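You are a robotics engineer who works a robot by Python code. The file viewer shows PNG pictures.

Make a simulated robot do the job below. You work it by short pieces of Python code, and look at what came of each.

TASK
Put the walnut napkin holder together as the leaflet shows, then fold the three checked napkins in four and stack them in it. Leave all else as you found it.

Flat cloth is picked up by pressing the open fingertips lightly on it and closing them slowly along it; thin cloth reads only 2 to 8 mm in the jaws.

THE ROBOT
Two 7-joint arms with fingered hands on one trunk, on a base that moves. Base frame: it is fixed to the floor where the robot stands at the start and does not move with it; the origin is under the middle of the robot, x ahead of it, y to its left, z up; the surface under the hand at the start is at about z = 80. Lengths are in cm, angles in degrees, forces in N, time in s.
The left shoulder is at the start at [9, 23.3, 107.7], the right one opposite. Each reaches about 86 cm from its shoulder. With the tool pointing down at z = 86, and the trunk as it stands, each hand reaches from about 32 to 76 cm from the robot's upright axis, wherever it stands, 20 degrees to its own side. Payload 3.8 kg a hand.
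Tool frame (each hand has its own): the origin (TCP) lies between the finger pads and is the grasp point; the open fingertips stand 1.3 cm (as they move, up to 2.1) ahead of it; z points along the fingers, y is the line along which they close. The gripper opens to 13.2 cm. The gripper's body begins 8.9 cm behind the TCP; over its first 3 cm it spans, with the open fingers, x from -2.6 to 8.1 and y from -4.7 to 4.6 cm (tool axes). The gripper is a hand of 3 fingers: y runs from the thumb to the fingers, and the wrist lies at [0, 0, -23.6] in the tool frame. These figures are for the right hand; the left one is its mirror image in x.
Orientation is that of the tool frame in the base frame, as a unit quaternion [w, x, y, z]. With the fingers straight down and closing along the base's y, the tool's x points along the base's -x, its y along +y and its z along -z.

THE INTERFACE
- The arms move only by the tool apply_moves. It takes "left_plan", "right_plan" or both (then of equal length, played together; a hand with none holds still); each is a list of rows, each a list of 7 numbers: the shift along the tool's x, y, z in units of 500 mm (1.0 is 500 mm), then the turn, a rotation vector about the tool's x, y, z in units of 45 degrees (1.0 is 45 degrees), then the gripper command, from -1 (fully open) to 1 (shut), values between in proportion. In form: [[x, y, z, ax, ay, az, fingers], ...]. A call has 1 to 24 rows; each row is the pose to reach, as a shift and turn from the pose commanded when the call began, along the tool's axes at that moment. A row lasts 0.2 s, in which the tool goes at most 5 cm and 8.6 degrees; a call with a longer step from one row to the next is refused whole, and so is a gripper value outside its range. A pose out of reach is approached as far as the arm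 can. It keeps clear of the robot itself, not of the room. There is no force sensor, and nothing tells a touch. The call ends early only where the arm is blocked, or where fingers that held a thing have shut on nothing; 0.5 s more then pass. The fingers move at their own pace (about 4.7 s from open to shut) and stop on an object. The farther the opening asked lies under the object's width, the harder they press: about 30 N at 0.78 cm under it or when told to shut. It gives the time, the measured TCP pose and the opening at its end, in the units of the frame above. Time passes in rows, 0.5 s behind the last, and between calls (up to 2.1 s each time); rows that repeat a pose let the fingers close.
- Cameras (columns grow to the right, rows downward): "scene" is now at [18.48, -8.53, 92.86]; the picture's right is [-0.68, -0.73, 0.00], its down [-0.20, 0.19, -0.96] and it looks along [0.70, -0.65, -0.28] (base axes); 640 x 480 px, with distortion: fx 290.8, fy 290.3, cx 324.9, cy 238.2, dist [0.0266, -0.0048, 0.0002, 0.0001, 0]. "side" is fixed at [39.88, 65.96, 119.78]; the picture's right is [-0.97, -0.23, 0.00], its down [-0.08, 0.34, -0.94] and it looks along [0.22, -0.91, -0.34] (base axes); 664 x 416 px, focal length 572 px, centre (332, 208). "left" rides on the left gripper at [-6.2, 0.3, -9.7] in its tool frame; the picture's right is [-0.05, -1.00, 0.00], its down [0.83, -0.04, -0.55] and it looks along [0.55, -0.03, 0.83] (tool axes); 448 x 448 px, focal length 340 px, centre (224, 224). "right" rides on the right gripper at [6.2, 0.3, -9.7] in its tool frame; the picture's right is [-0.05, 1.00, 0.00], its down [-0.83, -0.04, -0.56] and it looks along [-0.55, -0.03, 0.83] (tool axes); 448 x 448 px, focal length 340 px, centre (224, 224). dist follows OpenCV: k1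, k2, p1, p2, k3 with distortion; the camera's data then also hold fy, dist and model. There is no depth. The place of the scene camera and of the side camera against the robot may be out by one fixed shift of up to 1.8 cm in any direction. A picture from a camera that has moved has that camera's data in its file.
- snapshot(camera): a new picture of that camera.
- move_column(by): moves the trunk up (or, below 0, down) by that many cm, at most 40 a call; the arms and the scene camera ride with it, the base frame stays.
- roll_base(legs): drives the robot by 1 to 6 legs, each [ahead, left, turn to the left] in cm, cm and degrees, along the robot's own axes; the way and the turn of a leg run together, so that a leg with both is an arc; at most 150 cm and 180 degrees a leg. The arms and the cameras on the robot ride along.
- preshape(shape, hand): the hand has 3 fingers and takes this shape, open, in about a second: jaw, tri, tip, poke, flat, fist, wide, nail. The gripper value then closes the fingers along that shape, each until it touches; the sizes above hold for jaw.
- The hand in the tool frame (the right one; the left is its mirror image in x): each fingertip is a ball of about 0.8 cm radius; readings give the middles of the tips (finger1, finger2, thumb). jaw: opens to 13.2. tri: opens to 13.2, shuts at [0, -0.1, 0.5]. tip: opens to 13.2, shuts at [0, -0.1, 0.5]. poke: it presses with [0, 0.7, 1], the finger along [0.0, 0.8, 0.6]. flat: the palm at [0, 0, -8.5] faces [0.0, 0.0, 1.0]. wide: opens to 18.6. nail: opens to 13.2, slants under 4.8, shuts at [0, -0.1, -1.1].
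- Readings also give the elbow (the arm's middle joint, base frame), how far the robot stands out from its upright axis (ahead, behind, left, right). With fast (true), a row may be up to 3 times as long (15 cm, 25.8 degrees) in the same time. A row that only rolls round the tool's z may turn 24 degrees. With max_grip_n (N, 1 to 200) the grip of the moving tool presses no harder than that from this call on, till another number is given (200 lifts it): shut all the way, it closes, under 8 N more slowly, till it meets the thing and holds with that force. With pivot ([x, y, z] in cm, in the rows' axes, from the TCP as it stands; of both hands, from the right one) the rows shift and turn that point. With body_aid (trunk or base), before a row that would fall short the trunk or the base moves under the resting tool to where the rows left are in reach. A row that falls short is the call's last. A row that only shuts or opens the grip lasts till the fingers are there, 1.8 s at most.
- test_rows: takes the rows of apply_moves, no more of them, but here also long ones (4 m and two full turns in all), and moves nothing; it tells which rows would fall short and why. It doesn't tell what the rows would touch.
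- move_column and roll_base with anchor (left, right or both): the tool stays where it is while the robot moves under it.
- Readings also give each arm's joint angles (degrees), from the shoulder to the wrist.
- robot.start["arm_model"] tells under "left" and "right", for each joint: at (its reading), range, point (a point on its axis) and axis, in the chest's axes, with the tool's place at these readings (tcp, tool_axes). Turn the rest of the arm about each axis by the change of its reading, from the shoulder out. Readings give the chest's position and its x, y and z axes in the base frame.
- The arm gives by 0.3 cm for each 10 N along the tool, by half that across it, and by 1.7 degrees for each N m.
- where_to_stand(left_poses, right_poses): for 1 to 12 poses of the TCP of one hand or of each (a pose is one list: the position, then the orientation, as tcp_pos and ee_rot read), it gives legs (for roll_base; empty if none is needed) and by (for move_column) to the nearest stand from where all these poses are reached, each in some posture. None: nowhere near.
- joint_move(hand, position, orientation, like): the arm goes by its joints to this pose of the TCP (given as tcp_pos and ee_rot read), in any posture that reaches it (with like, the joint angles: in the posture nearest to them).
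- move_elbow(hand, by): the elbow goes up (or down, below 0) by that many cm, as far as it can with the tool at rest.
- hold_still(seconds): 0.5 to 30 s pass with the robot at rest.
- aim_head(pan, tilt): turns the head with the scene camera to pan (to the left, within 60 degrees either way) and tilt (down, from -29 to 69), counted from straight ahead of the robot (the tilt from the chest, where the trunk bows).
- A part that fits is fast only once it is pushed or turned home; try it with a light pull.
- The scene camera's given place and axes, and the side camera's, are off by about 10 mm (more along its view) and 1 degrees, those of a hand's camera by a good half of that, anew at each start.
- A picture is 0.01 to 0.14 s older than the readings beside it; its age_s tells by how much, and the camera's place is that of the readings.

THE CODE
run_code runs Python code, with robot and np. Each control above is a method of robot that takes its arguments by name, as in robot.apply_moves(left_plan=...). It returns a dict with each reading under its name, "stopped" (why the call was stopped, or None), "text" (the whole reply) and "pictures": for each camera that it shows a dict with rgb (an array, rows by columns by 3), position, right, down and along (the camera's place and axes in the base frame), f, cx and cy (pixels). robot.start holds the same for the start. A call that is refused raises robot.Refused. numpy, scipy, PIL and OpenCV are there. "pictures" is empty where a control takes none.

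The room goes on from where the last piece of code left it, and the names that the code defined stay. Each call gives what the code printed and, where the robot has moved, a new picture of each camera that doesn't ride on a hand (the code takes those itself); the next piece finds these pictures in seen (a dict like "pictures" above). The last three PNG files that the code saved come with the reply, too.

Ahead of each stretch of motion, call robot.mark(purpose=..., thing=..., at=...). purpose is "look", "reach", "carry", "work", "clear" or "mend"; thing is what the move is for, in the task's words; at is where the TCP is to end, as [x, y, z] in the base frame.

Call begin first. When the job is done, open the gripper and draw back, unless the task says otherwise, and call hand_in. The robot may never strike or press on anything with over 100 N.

Request:
begin()

```text
The code runs in /workdir/runs/start0.
t: 0.0
left_tcp_pos: [36.94, -0.71, 102.75]
left_ee_rot: [-0.004, 0.002, 1.0, 0.001]
left_gripper_width: 13.2
left_shape: jaw
left_fingertips: [[-1.19, 7.45, 0.5], [1.18, 7.5, 0.37], [0.08, -7.43, 0.44]]
left_joint angles: [136.1, 44.6, -66.2, 107.6, -63.1, 98.9, 7.2]
left_elbow: [38.21, 28.49, 120.5]
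right_tcp_pos: [43.3, -41.85, 106.0]
right_ee_rot: [0.0, 0.003, 1.0, 0.0]
right_gripper_width: 13.2
right_shape: jaw
right_fingertips: [[1.18, 7.4, 0.49], [-1.15, 7.38, 0.47], [-0.01, -7.49, 0.39]]
right_joint angles: [20.4, 126.5, 21.3, 92.1, -54.9, 98.1, 110.1]
right_elbow: [14.99, -49.52, 123.71]
trunk travel left (down, up): [-36.4, 11.8]
robot x, y, heading: [0.28, -0.32, -0.3]
stands out: [48.0, 28.0, 35.0, 57.0]
chest position: [4.36, -0.0, 106.29]
chest axes: [[0.8841, 0.0, -0.4673], [0.0, 1.0, 0.0], [0.4673, 0.0, 0.8841]]
head pan, tilt: [-43.0, 16.1]
at 0 s; pictures: scene, side
```

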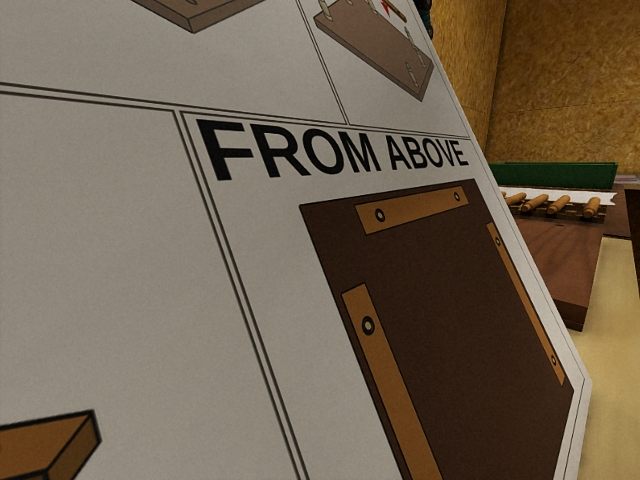

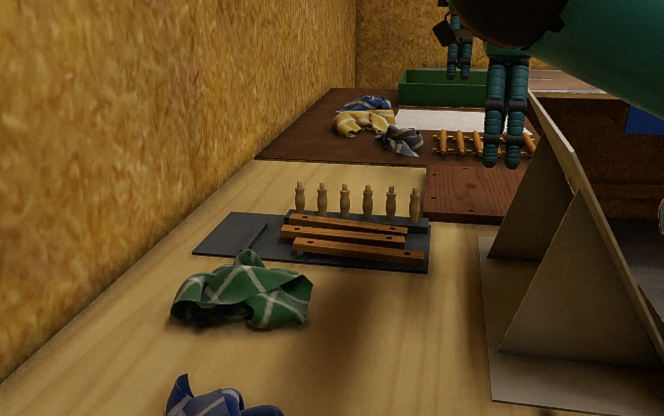

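```python
import numpy as np, json
from PIL import Image
print(robot.start.keys())
print(robot.start['text'] if 'text' in robot.start else '')
print(json.dumps(robot.start['arm_model'],default=lambda o:o.tolist() if hasattr(o,'tolist') else str(o)))
P={}
for c in ['left','right','side','scene']:
    r=robot.snapshot(camera=c)
    p=r['pictures'][c]; P[c]=p
    print(c,{k:(v if k!='rgb' else v.shape) for k,v in p.items()})
for c in ['left','right','side']:
    Image.fromarray(P[c]['rgb']).resize((P[c]['rgb'].shape[1]*2,P[c]['rgb'].shape[0]*2),Image.LANCZOS).save(f'{c}.png')
```

```text
dict_keys(['stopped', 'text', 't', 'left_tcp_pos', 'left_ee_rot', 'left_gripper_width', 'left_shape', 'left_fingertips', 'left_joint angles', 'left_elbow', 'right_tcp_pos', 'right_ee_rot', 'right_gripper_width', 'right_shape', 'right_fingertips', 'right_joint angles', 'right_elbow', 'trunk travel left (down, up)', 'robot x, y, heading', 'stands out', 'chest position', 'chest axes', 'head pan, tilt', 'pictures', 'arm_model'])
t: 0.0
left_tcp_pos: [36.94, -0.71, 102.75]
left_ee_rot: [-0.004, 0.002, 1.0, 0.001]
left_gripper_width: 13.2
left_shape: jaw
left_fingertips: [[-1.19, 7.45, 0.5], [1.18, 7.5, 0.37], [0.08, -7.43, 0.44]]
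left_joint angles: [136.1, 44.6, -66.2, 107.6, -63.1, 98.9, 7.2]
left_elbow: [38.21, 28.49, 120.5]
right_tcp_pos: [43.3, -41.85, 106.0]
right_ee_rot: [0.0, 0.003, 1.0, 0.0]
right_gripper_width: 13.2
right_shape: jaw
right_fingertips: [[1.18, 7.4, 0.49], [-1.15, 7.38, 0.47], [-0.01, -7.49, 0.39]]
right_joint angles: [20.4, 126.5, 21.3, 92.1, -54.9, 98.1, 110.1]
right_elbow: [14.99, -49.52, 123.71]
trunk travel left (down, up): [-36.4, 11.8]
robot x, y, heading: [0.28, -0.32, -0.3]
stands out: [48.0, 28.0, 35.0, 57.0]
chest position: [4.36, -0.0, 106.29]
chest axes: [[0.8841, 0.0, -0.4673], [0.0, 1.0, 0.0], [0.4673, 0.0, 0.8841]]
head pan, tilt: [-43.0, 16.1]
{"left": {"at": [136.12, 44.62, -66.24, 107.56, -63.15, 98.89, 7.22], "range": [[-66.0, 170.0], [-23.0, 147.0], [-147.0, 147.0], [2.0, 144.0], [-164.0, 164.0], [-115.0, 115.0], [-172.0, 172.0]], "point": [[2.0, 17.39, 0.0], [3.41, 23.25, 3.35], [9.36, 25.68, 10.58], [23.25, 28.54, 28.39], [23.24, 19.07, 31.51], [19.52, -0.76, 33.06], [22.06, -0.75, 28.18]], "axis": [[0.0, -0.9553, -0.2955], [-0.7208, -0.2048, 0.6621], [-0.6152, -0.2511, -0.7474], [0.7884, -0.1937, -0.5839], [0.1838, 0.98, -0.0768], [0.8799, -0.1292, 0.4573], [-0.4613, -0.0016, 0.8872]], "slides": [false, false, false, false, false, false, false], "tcp": [30.42, -0.72, 12.09], "tool_axes": [[-0.8872, 0.0035, -0.4613], [0.0024, 1.0, 0.003], [0.4613, 0.0016, -0.8872]]}, "right": {"at": [20.41, 126.53, 21.28, 92.05, -54.93, 98.13, 110.08], "range": [[-66.0, 170.0], [-23.0, 147.0], [-147.0, 147.0], [2.0, 144.0], [-164.0, 164.0], [-115.0, 115.0], [-172.0, 172.0]], "point": [[2.0, -17.39, 0.0], [2.71, -24.25, 0.12], [1.59, -32.09, 5.69], [1.22, -49.45, 20.39], [8.17, -48.63, 27.49], [23.5, -41.86, 38.84], [26.07, -41.86, 33.98]], "axis": [[0.0, -0.9553, 0.2955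], [-0.9372, -0.1031, -0.3332], [-0.1155, -0.8097, 0.5754], [-0.6468, 0.5009, 0.5751], [0.7575, 0.3345, 0.5606], [-0.2992, 0.9411, -0.1573], [0.4673, 0.0008, -0.8841]], "slides": [false, false, false, false, false, false, false], "tcp": [34.54, -41.84, 17.94], "tool_axes": [[-0.8841, 0.0057, -0.4673], [0.0046, 1.0, 0.0034], [0.4673, 0.0008, -0.8841]]}}
left {'position': array([ 43.16,  -0.44, 112.46]), 'right': array([ 0.0499, -0.9987, -0.0014]), 'down': array([-0.8269, -0.0421,  0.5608]), 'along': array([-0.5602, -0.0269, -0.8279]), 'f': 340.0, 'cx': 224.0, 'cy': 224.0, 'age_s': 0.039, 'rgb': (448, 448, 3)}
right {'position': array([ 37.08, -41.5 , 115.75]), 'right': array([5.620e-02, 9.984e-01, 3.000e-04]), 'down': array([ 0.8305, -0.047 ,  0.555 ]), 'along': array([ 0.5541, -0.0309, -0.8318]), 'f': 340.0, 'cx': 224.0, 'cy': 224.0, 'age_s': 0.034, 'rgb': (448, 448, 3)}
side {'position': array([ 39.88,  65.96, 119.78]), 'right': array([-0.9726, -0.2324,  0.    ]), 'down': array([-0.0801,  0.3352, -0.9387]), 'along': array([ 0.2181, -0.9131, -0.3446]), 'f': 571.5, 'cx': 332.0, 'cy': 208.0, 'age_s': 0.122, 'rgb': (416, 664, 3)}
scene {'position': array([18.48, -8.53, 92.86]), 'right': array([-0.6817, -0.7317,  0.    ]), 'down': array([-0.2032,  0.1893, -0.9607]), 'along': array([ 0.7029, -0.6549, -0.2777]), 'f': 290.8, 'cx': 324.9, 'cy': 238.2, 'fy': 290.3, 'dist': array([ 0.0266, -0.0048,  0.0002,  0.0001,  0.    ]), 'model': 'radial', 'age_s': 0.053, 'rgb': (480, 640, 3)}
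at 0 s; pictures: left.png, right.png, side.png
```

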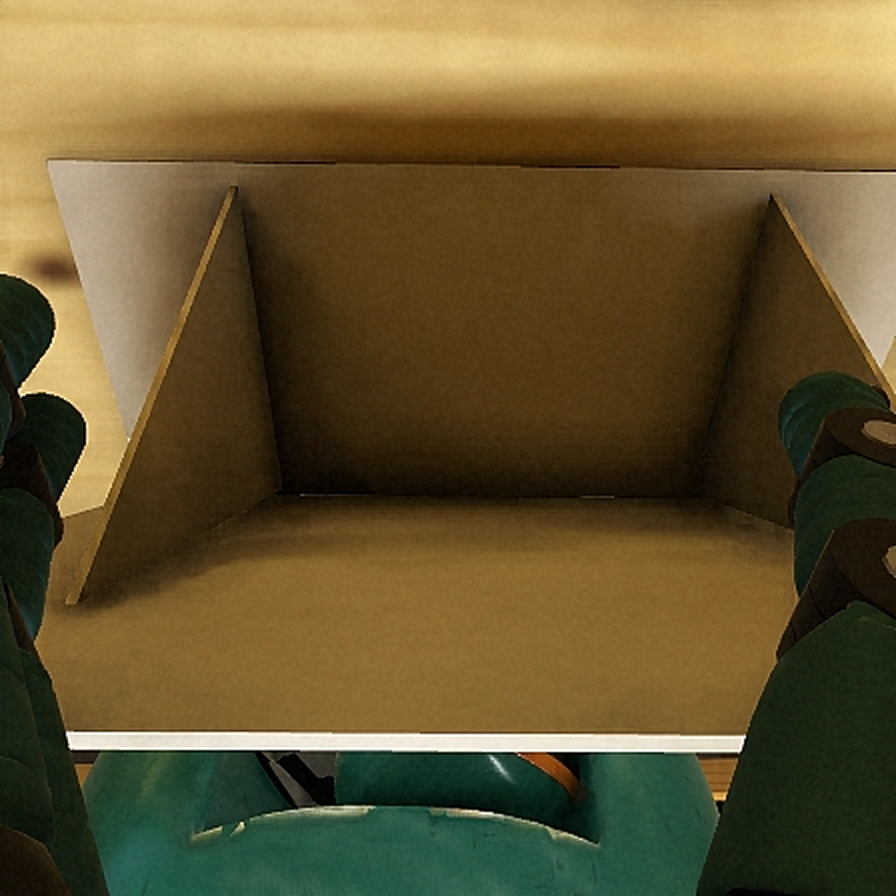

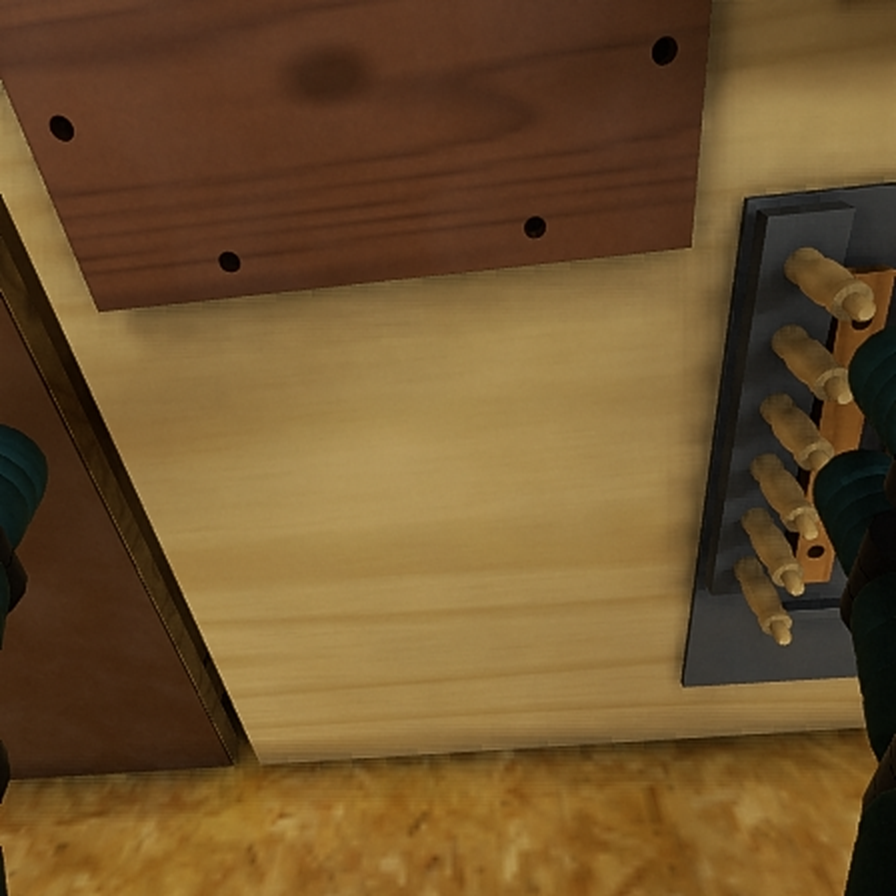

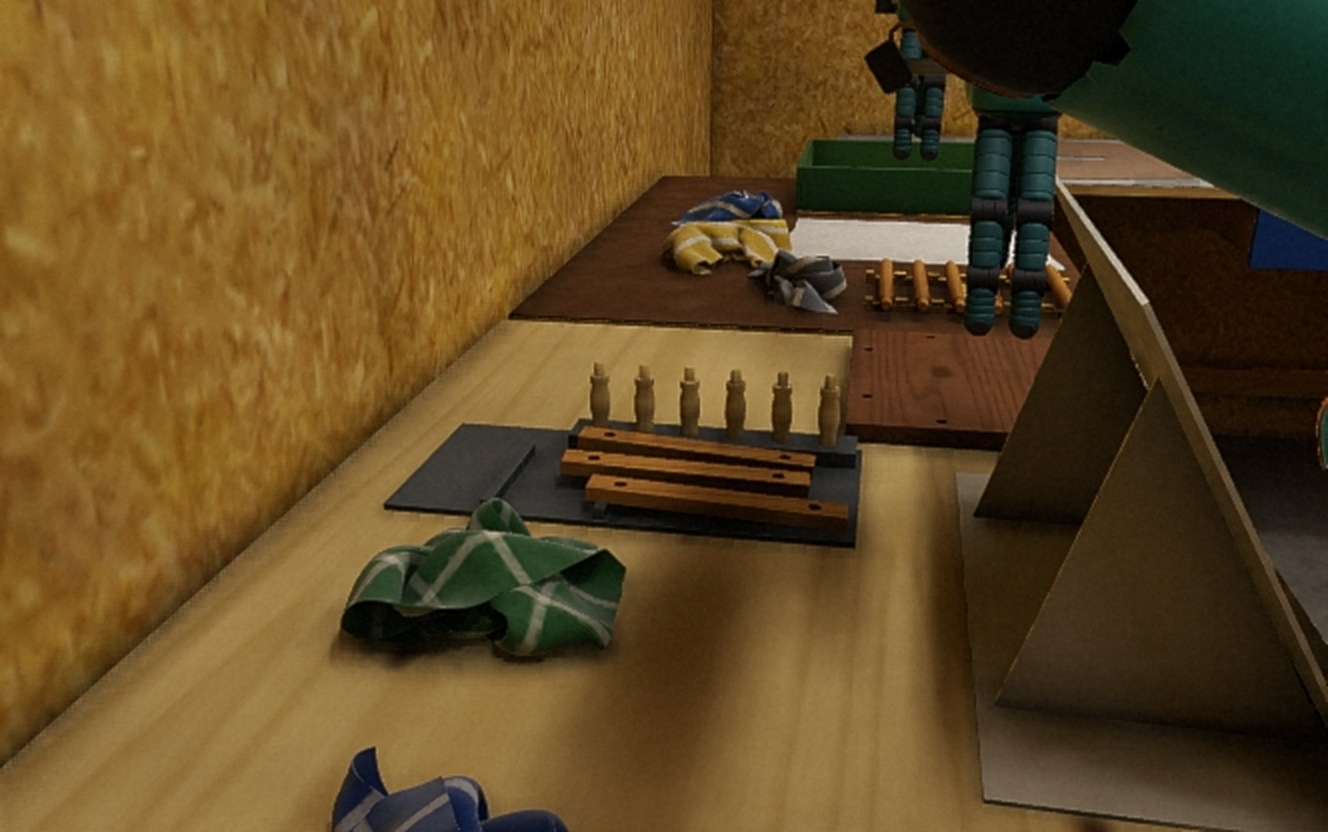

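```python
import cv2
from scipy.spatial.transform import Rotation as Rot
np.set_printoptions(precision=2,suppress=True,linewidth=160)
def ray(p,u,v):
    if 'dist' in p:
        K=np.array([[p['f'],0,p['cx']],[0,p.get('fy',p['f']),p['cy']],[0,0,1.]])
        x,y=cv2.undistortPoints(np.array([[[u,v]]],float),K,np.array(p['dist'],float))[0,0]
    else:
        x=(u-p['cx'])/p['f']; y=(v-p['cy'])/p['f']
    d=np.array(p['along'])+x*np.array(p['right'])+y*np.array(p['down'])
    return np.array(p['position'],float),d/np.linalg.norm(d)
def onz(p,u,v,z=80.):
    o,d=ray(p,u,v); return o+d*(z-o[2])/d[2]
def proj(p,X):
    X=np.atleast_2d(np.array(X,float))-np.array(p['position'])
    zc=X@np.array(p['along']); x=X@np.array(p['right'])/zc; y=X@np.array(p['down'])/zc
    if 'dist' in p:
        k1,k2,p1,p2,k3=p['dist']; r2=x*x+y*y; s=1+k1*r2+k2*r2**2+k3*r2**3
        x,y=x*s+2*p1*x*y+p2*(r2+2*x*x), y*s+p1*(r2+2*y*y)+2*p2*x*y
    return np.stack([p['cx']+p['f']*x,p['cy']+p.get('fy',p['f'])*y],-1)
def tri(obs):
    A=np.zeros((3,3)); b=np.zeros(3); rs=[]
    for p,u,v in obs:
        o,d=ray(p,u,v); M=np.eye(3)-np.outer(d,d); A+=M; b+=M@o; rs.append((o,M))
    X=np.linalg.solve(A,b)
    return X,[round(float(np.linalg.norm(M@(X-o))),2) for o,M in rs]
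def save(p,name,s=2,box=None,gain=1.0):
    im=p['rgb'] if isinstance(p,dict) else p
    if box is not None: im=im[box[1]:box[3],box[0]:box[2]]
    if gain!=1.0: im=np.clip(255*(im/255.)**(1/gain),0,255).astype(np.uint8)
    Image.fromarray(im).resize((int(im.shape[1]*s),int(im.shape[0]*s)),Image.LANCZOS).save(name)
P0=dict(P)
S=P0['side'];L=P0['left'];R=P0['right']
print('easel corner',tri([(S,983/2,801/2),(L,48/2,159/2)]), onz(S,957/2,473/2))
print('easel gusset top',tri([(S,1158/2,379/2),(L,72/2,602/2)]))
print('easel gusset foot',tri([(S,997/2,704/2),(L,234/2,188/2)]),tri([(S,975/2,515/2),(L,773/2,195/2)]))
print('easel top edge L', [onz(L,200,366,z) for z in (98,100,102,104)], [onz(S,1146/2,302/2,z) for z in (98,100,102,104)],[onz(S,1060/2,182/2,z) for z in (98,100,102,104)])
print('tray corner',tri([(S,861/2,451/2),(R,748/2,198/2)]),tri([(S,463/2,424/2),(R,683/2,686/2)]))
print('plate corner',tri([(S,849/2,427/2),(R,692/2,247/2)]),tri([(S,853/2,330/2),(R,99/2,311/2)]))
print('post tops',tri([(S,830/2,375/2),(R,864/2,310/2)]),tri([(S,599/2,363/2),(R,784/2,638/2)]))
for n,(u,v) in dict(green=(480,620),blue=(430,830),yellow=(730,255),blue2=(735,215),grey=(800,295),tablecorner=(510,320),tablebk=(0,765),spind=(890,300),sheet=(800,250),box=(800,212)).items(): print(n,onz(S,u/2,v/2))
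save(S,'a.png',5,(300,80,560,180),1.4)
save(S,'b.png',4,(150,160,450,340),1.4)
```

```text
easel corner (array([35.77, 16.28, 81.71]), [0.51, 0.51]) [ 36.3 -31.2  80. ]
easel gusset top (array([ 29.32,   8.22, 101.32]), [1.02, 1.02])
easel gusset foot (array([34.99,  8.36, 82.27]), [0.62, 0.62]) (array([ 36.05, -14.17,  83.57]), [0.72, 0.72])
easel top edge L [array([21.01,  0.19, 98.  ]), array([ 24.08,   0.11, 100.  ]), array([ 27.14,   0.02, 102.  ]), array([ 30.2 ,  -0.07, 104.  ])] [array([ 23.91, -24.69,  98.  ]), array([ 25.37, -16.36, 100.  ]), array([ 26.84,  -8.04, 102.  ]), array([ 28.31,   0.29, 104.  ])] [array([ 25.24, -85.82,  98.  ]), array([ 26.58, -71.89, 100.  ]), array([ 27.93, -57.95, 102.  ]), array([ 29.27, -44.01, 104.  ])]
tray corner (array([ 45.21, -27.93,  82.75]), [0.57, 0.57]) (array([ 81.23, -26.21,  82.81]), [0.3, 0.3])
plate corner (array([ 46.74, -30.65,  83.97]), [0.79, 0.79]) (array([ 48.34, -58.83,  84.93]), [0.4, 0.4])
post tops (array([ 47.92, -25.67,  90.25]), [0.46, 0.46]) (array([ 67.46, -24.63,  90.18]), [0.25, 0.25])
green [67.87  2.59 80.  ]
blue [62.44 22.72 80.  ]
yellow [  72.33 -116.43   80.  ]
blue2 [  77.94 -152.63   80.  ]
grey [ 57.86 -92.4   80.  ]
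tablecorner [ 93.15 -70.24  80.  ]
tablebk [87.69 23.37 80.  ]
spind [ 45.29 -92.48  80.  ]
sheet [  61.66 -123.02   80.  ]
box [  66.09 -158.84   80.  ]
at 0 s; pictures: a.png, b.png
```

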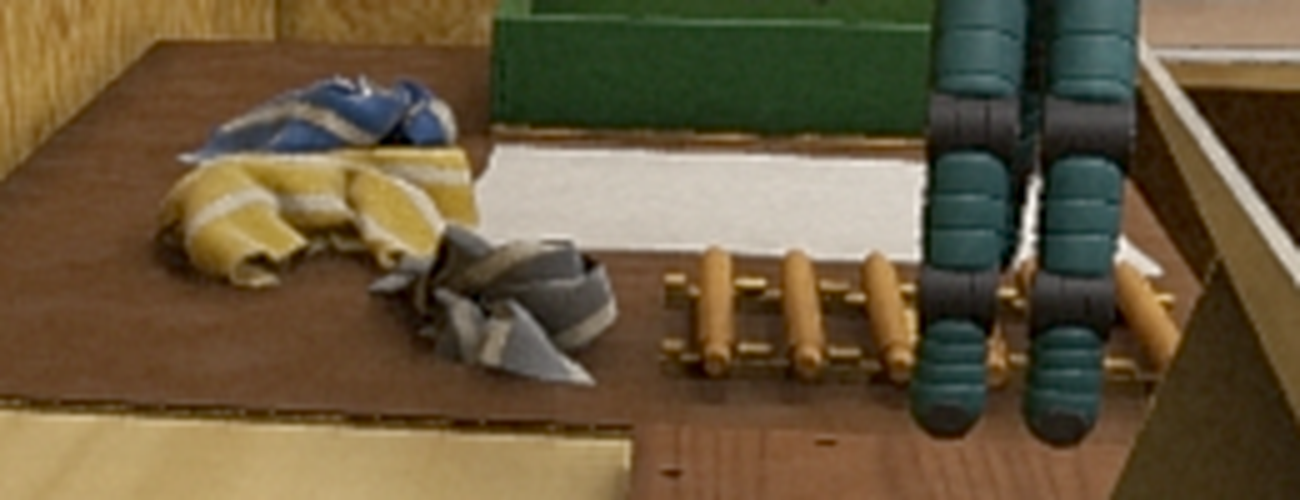

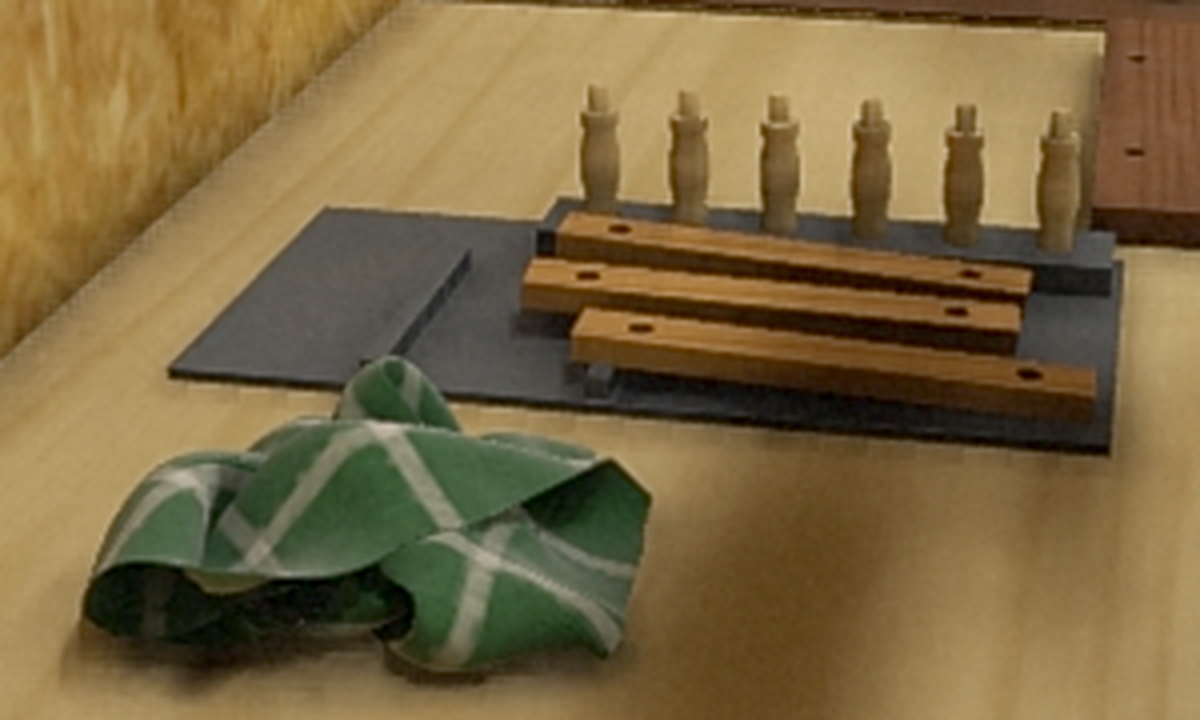

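```python
def show(r,keys=None):
    for k in ['t','stopped','left_tcp_pos','left_ee_rot','left_gripper_width','left_joint angles','left_elbow','right_tcp_pos','right_ee_rot','right_gripper_width','right_joint angles','right_elbow','robot x, y, heading','trunk travel left (down, up)','chest position','head pan, tilt']:
        if k in r and (keys is None or any(s in k for s in keys)): print(k,':',r[k])
def snap(c):
    return robot.snapshot(camera=c)['pictures'][c]
robot.mark(purpose='look',thing='the leaflet',at=[36.9,-0.7,114.2])
r=robot.move_column(by=11.5)
print(r['text'])
p=snap('scene'); print({k:v for k,v in p.items() if k!='rgb'})
```

```text
t: 2.0
left_tcp_pos: [37.11, -0.75, 114.06]
left_ee_rot: [-0.004, 0.003, 1.0, 0.0]
left_gripper_width: 13.2
left_shape: jaw
left_fingertips: [[-1.19, 7.45, 0.5], [1.18, 7.5, 0.37], [0.08, -7.43, 0.44]]
left_joint angles: [109.9, 36.6, -61.2, 96.8, -71.0, 103.4, -2.4]
left_elbow: [33.29, 27.9, 130.01]
right_tcp_pos: [43.47, -41.83, 117.29]
right_ee_rot: [-0.002, 0.003, 1.0, 0.0]
right_gripper_width: 13.2
right_shape: jaw
right_fingertips: [[1.18, 7.4, 0.49], [-1.15, 7.38, 0.47], [-0.01, -7.49, 0.39]]
right_joint angles: [-21.4, 146.8, 20.8, 76.8, -36.6, 84.3, 93.6]
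right_elbow: [13.48, -41.8, 141.59]
trunk travel left (down, up): [-47.9, 0.3]
robot x, y, heading: [0.29, -0.32, -0.3]
stands out: [48.0, 28.0, 34.0, 50.0]
chest position: [-1.39, -0.01, 118.12]
chest axes: [[0.9904, 0.0001, -0.1379], [-0.0001, 1.0, 0.0001], [0.1379, -0.0001, 0.9904]]
head pan, tilt: [-43.0, 16.1]
{'position': array([ 20.09,  -8.54, 107.71]), 'right': array([-0.68, -0.73,  0.  ]), 'down': array([-0.2 ,  0.19, -0.96]), 'along': array([ 0.7 , -0.65, -0.28]), 'f': 290.8, 'cx': 324.9, 'cy': 238.2, 'fy': 290.3, 'dist': array([ 0.03, -0.  ,  0.  ,  0.  ,  0.  ]), 'model': 'radial', 'age_s': 0.026}
at 2 s; pictures: scene, side
```

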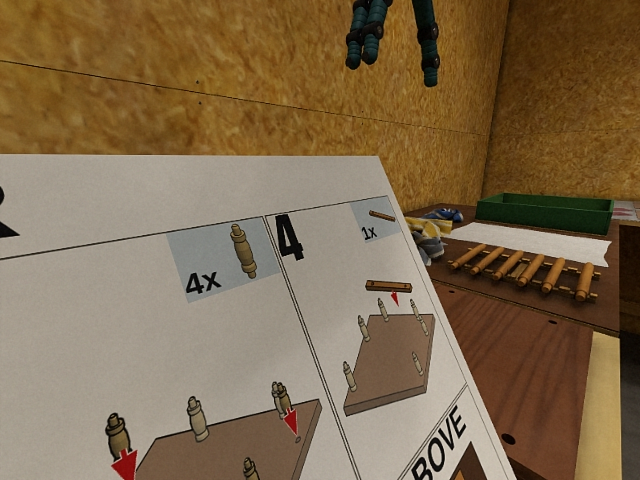

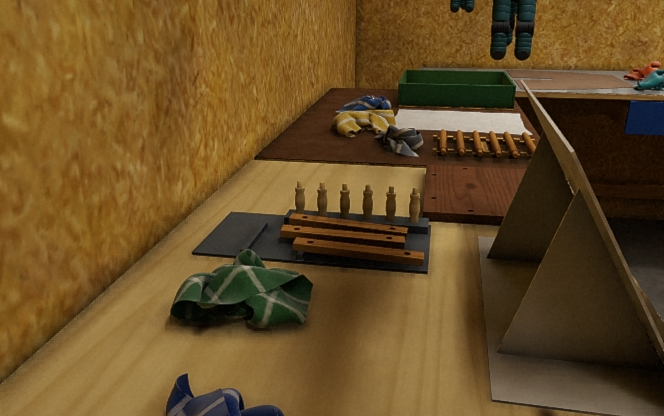

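```python
P1=dict(seen)
robot.mark(purpose='look',thing='the leaflet',at=[15,-0.7,114.2])
r=robot.roll_base(legs=[[-22,0,0]])
show(r,['stopped','robot','tcp']); P2=r['pictures']
r=robot.aim_head(pan=0,tilt=24)
show(r,['stopped','head'])
p=snap('scene'); print({k:v for k,v in p.items() if k!='rgb'}); P3=p
save(p,'a.png',2.4,None,1.2)
save(P2['scene'],'b.png',2,None,1.2)
```

```text
stopped : None
left_tcp_pos : [14.71, -0.71, 114.21]
right_tcp_pos : [21.15, -41.77, 117.42]
robot x, y, heading : [-22.48, 0.06, -0.0]
stopped : None
robot x, y, heading : [-22.49, 0.06, -0.0]
head pan, tilt : [0.0, 24.0]
{'position': array([  0.78,   0.04, 106.04]), 'right': array([ 0., -1.,  0.]), 'down': array([-0.41, -0.  , -0.91]), 'along': array([ 0.91,  0.  , -0.41]), 'f': 290.8, 'cx': 324.9, 'cy': 238.2, 'fy': 290.3, 'dist': array([ 0.03, -0.  ,  0.  ,  0.  ,  0.  ]), 'model': 'radial', 'age_s': 0.046}
Traceback (most recent call last):
  File "code4", line 10, in <module>
    save(P2['scene'],'b.png',2,None,1.2)
         ~~^^^^^^^^^
KeyError: 'scene'
at 6 s; pictures: scene, side, a.png
```

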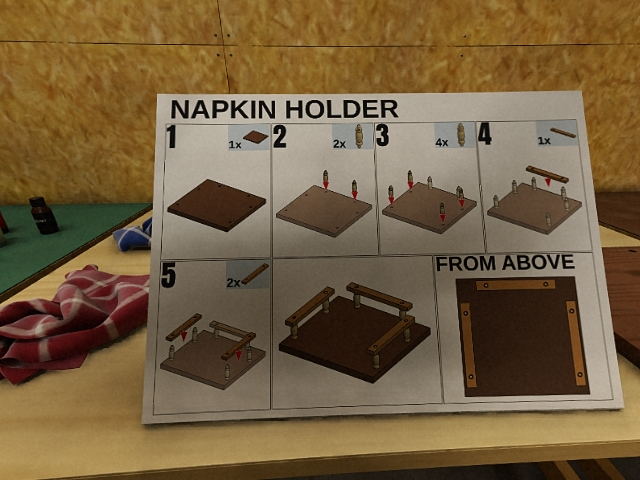

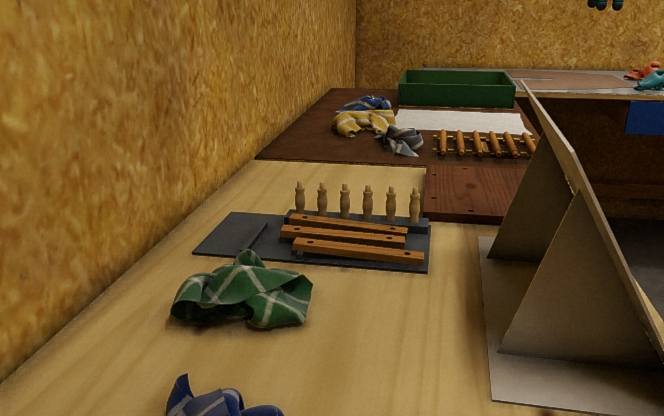

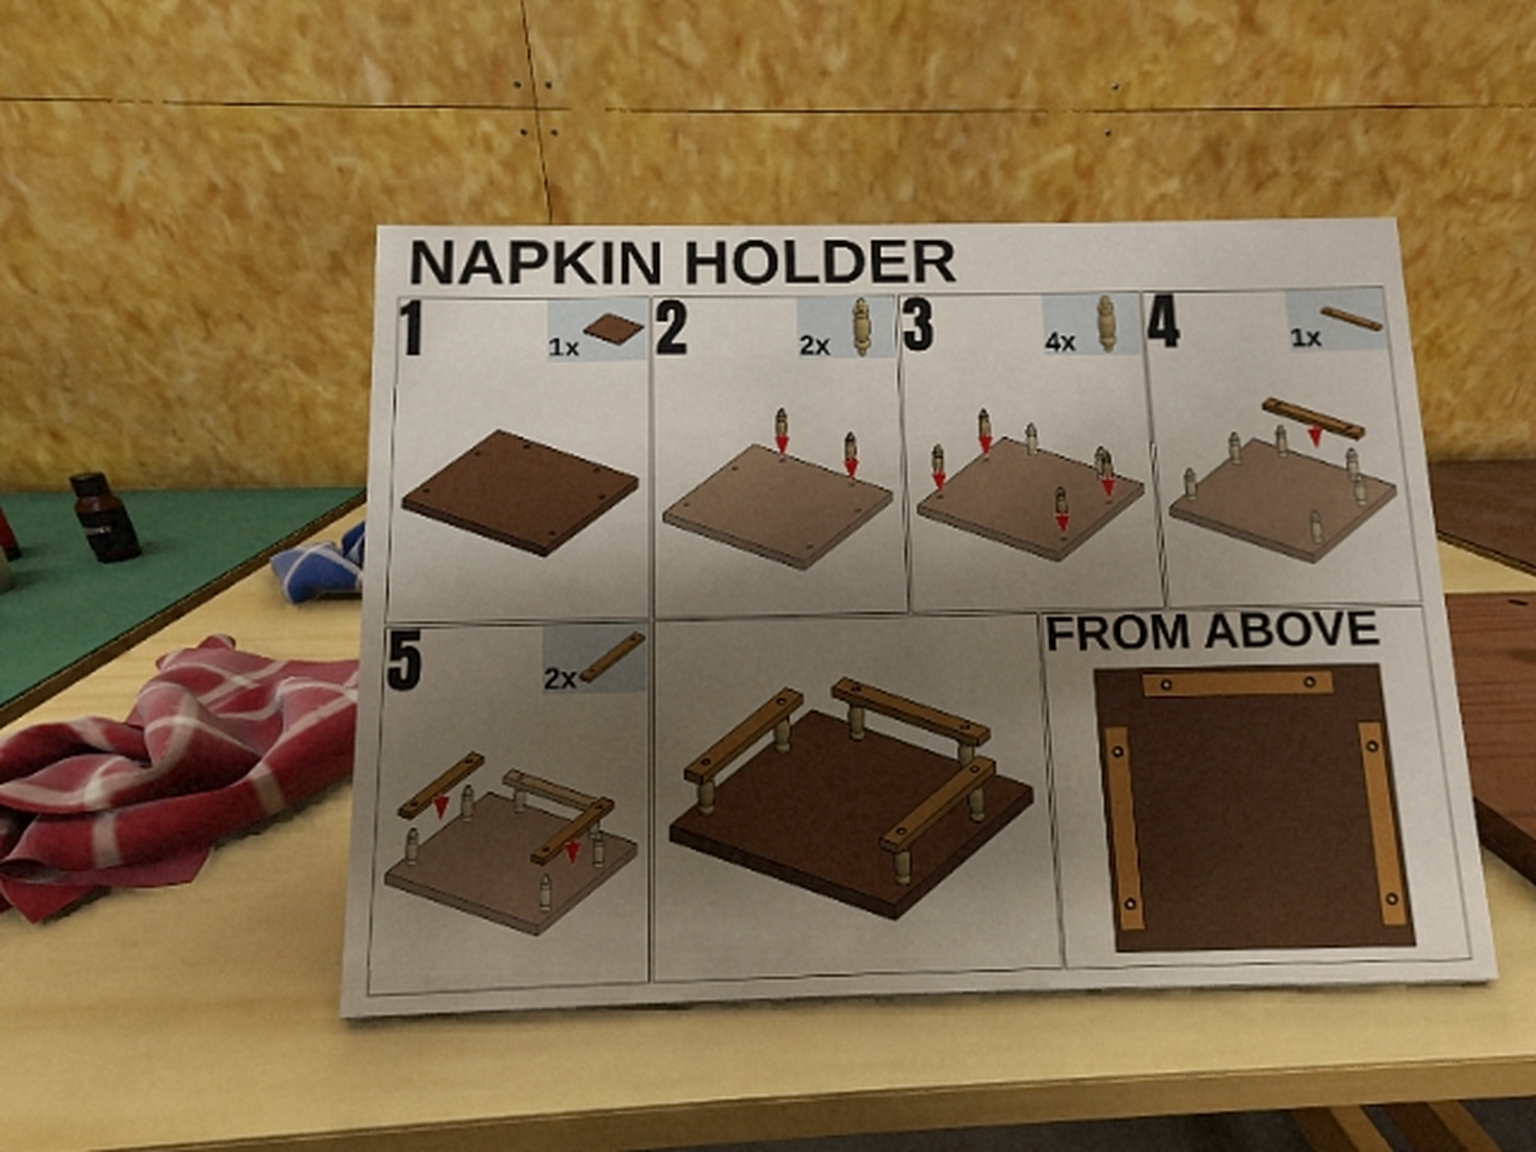

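```python
def rectify(p,origin,ex,ey,W,H,ppc):
    # image of plane: columns along ex, rows along ey
    uu,vv=np.meshgrid(np.arange(int(W*ppc))/ppc,np.arange(int(H*ppc))/ppc)
    X=np.array(origin,float)+uu[...,None]*np.array(ex,float)+vv[...,None]*np.array(ey,float)
    q=proj(p,X.reshape(-1,3)).reshape(uu.shape+(2,)).astype(np.float32)
    return cv2.remap(p['rgb'],q[...,0],q[...,1],cv2.INTER_CUBIC)
src=np.float32([[378,226],[1395,217],[1497,978],[342,1018]])/2.4
Hm=cv2.getPerspectiveTransform(src,np.float32([[0,0],[1680,0],[1680,1188],[0,1188]]))
save(cv2.warpPerspective(P3['rgb'],Hm,(1680,1188),flags=cv2.INTER_CUBIC),'a.png',1,None,1.3)
L3=snap('left');R3=snap('right')
save(L3,'b.png',2,None,1.2);save(R3,'c.png',2,None,1.2)
for u,v in src: print(onz(P3,u,v,81))
print(onz(P3,100/2.4,1150/2.4,81),onz(P3,1530/2.4,1056/2.4,81))
```

```text
[-694.03 -356.6    81.  ]
[-583.01  449.27   81.  ]
[ 19.29 -26.98  81.  ]
[17.5  15.79 81.  ]
[13.55 20.79 81.  ] [ 16.46 -25.46  81.  ]
at 6 s; pictures: a.png, b.png, c.png
```

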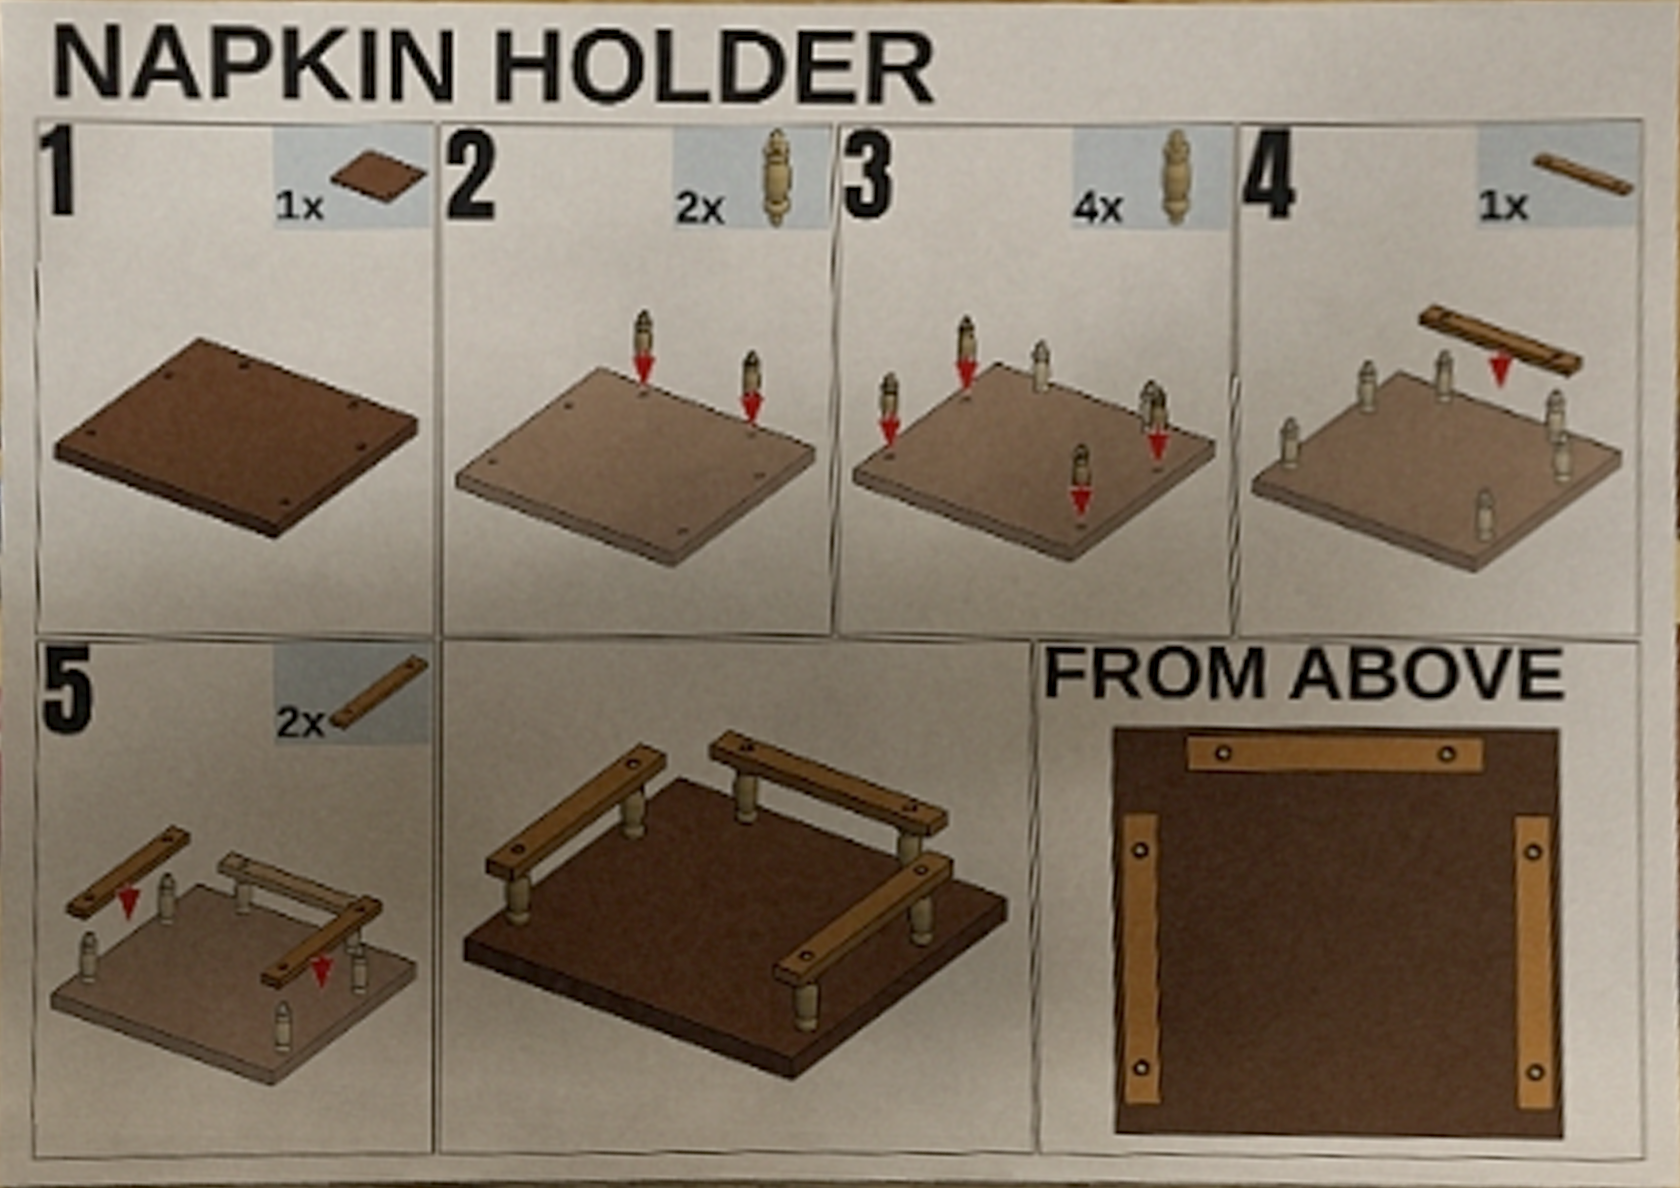

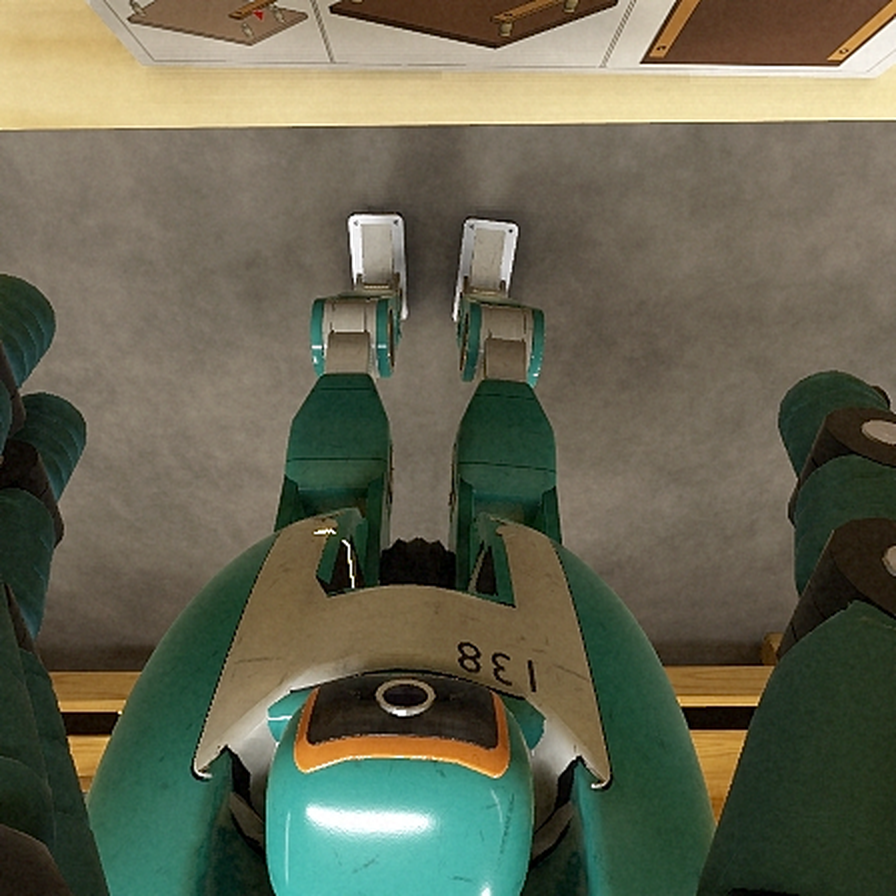

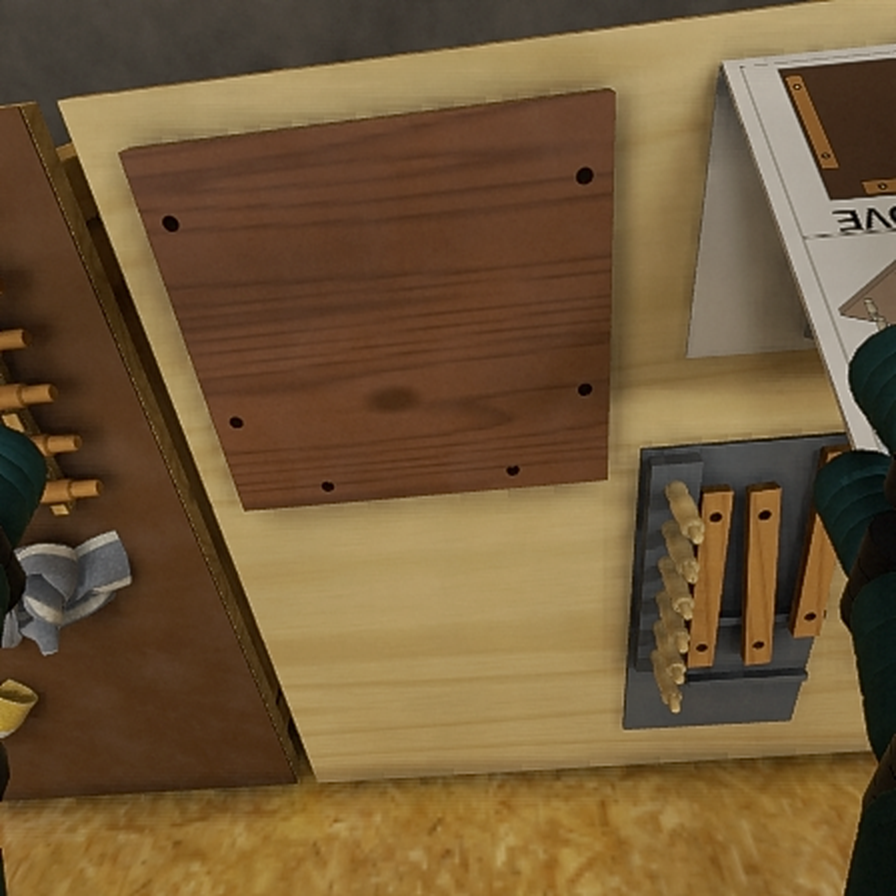

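```python
R0=P0['right'];S0=P0['side'];L0=P0['left']
def T(*obs): 
    X,e=tri([(p,u/s,v/s) for p,u,v,s in obs]); return X,e
print('holes')
print(T((R0,665,50,2),(R3,585,389,2)))
print(T((R0,535,227,2),(R3,513,470,2)))
print(T((R0,229,262,2),(R3,328,486,2)))
print(T((R0,62,128,2),(R3,236,422,2)))
print('corners',T((R0,692,247,2),(R3,608,479,2)),T((R0,99,311,2),(R3,245,510,2)))
print('tray',T((R0,748,198,2),(R3,642,449,2)),T((R0,683,686,2),(R3,624,728,2)))
print('table far corner',T((R0,260,763,2),(R3,318,781,2)))
print('posts',T((R0,864,312,2),(R3,697,537,2)),T((R0,784,638,2),(R3,676,707,2)))
for n,(u,v) in dict(hA=(585,176),hB=(170,223),c1=(615,92),c2=(120,153)).items(): print(n,onz(R3,u/2,v/2,82.5))
for n,(u,v) in dict(t1=(59,100),t2=(830,0),e1=(721,62),e2=(687,358)).items(): print(n,onz(R3,u/2,v/2,80.5))
print('easel top right',T((P3,1395,217,2.4),(P1['scene'],378,156,1)),T((P3,1395,217,2.4),(S0,1060,182,2)))
print('easel top left',T((P3,378,226,2.4),(S0,1146,302,2)))
print('easel bottom right',T((P3,1497,978,2.4),(R3,724,62,2)),T((P3,1497,978,2.4),(P0['scene'],591,380,1)))
AM=robot.start['arm_model']
for h in ['left','right']:
    pts=np.array(AM[h]['point']); print(h,np.linalg.norm(np.diff(pts,axis=0),axis=1))
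```

```text
holes
(array([ 39.47, -32.74,  83.41]), [0.05, 0.05])
(array([ 46.31, -38.02,  83.66]), [0.07, 0.07])
(array([ 47.32, -52.86,  83.24]), [0.13, 0.13])
(array([ 41.07, -58.97,  82.93]), [0.18, 0.18])
corners (array([ 47.71, -30.49,  83.51]), [0.03, 0.03]) (array([ 49.58, -60.19,  82.99]), [0.15, 0.15])
tray (array([ 45.98, -27.63,  82.03]), [0.03, 0.03]) (array([ 81.13, -26.3 ,  83.32]), [0.06, 0.06])
table far corner (array([ 93.5 , -61.61,  80.83]), [0.18, 0.18])
posts (array([ 48.82, -25.13,  89.53]), [0.02, 0.02]) (array([ 68.2 , -24.31,  89.97]), [0.07, 0.07])
hA [ 24.79 -33.48  82.5 ]
hB [ 26.22 -60.15  82.5 ]
c1 [ 20.2  -31.99  82.5 ]
c2 [ 21.89 -62.02  82.5 ]
t1 [ 19.   -65.71  80.5 ]
t2 [ 16.39 -19.65  80.5 ]
e1 [ 19.18 -25.36  80.5 ]
e2 [ 38.83 -24.65  80.5 ]
easel top right (array([ 31.53, -23.64, 107.47]), [0.11, 0.11]) (array([ 31.24, -23.35, 107.16]), [0.19, 0.19])
easel top left (array([ 30.94,  15.45, 107.38]), [0.26, 0.26])
easel bottom right (array([ 18.81, -25.84,  82.02]), [0.26, 0.26]) (array([ 18.38, -25.64,  82.39]), [0.12, 0.12])
left [ 6.9   9.67 22.77  9.97 20.24  5.5 ]
right [ 6.9   9.68 22.75  9.97 20.24  5.5 ]
at 6 s; pictures: none, as the robot has not moved
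```

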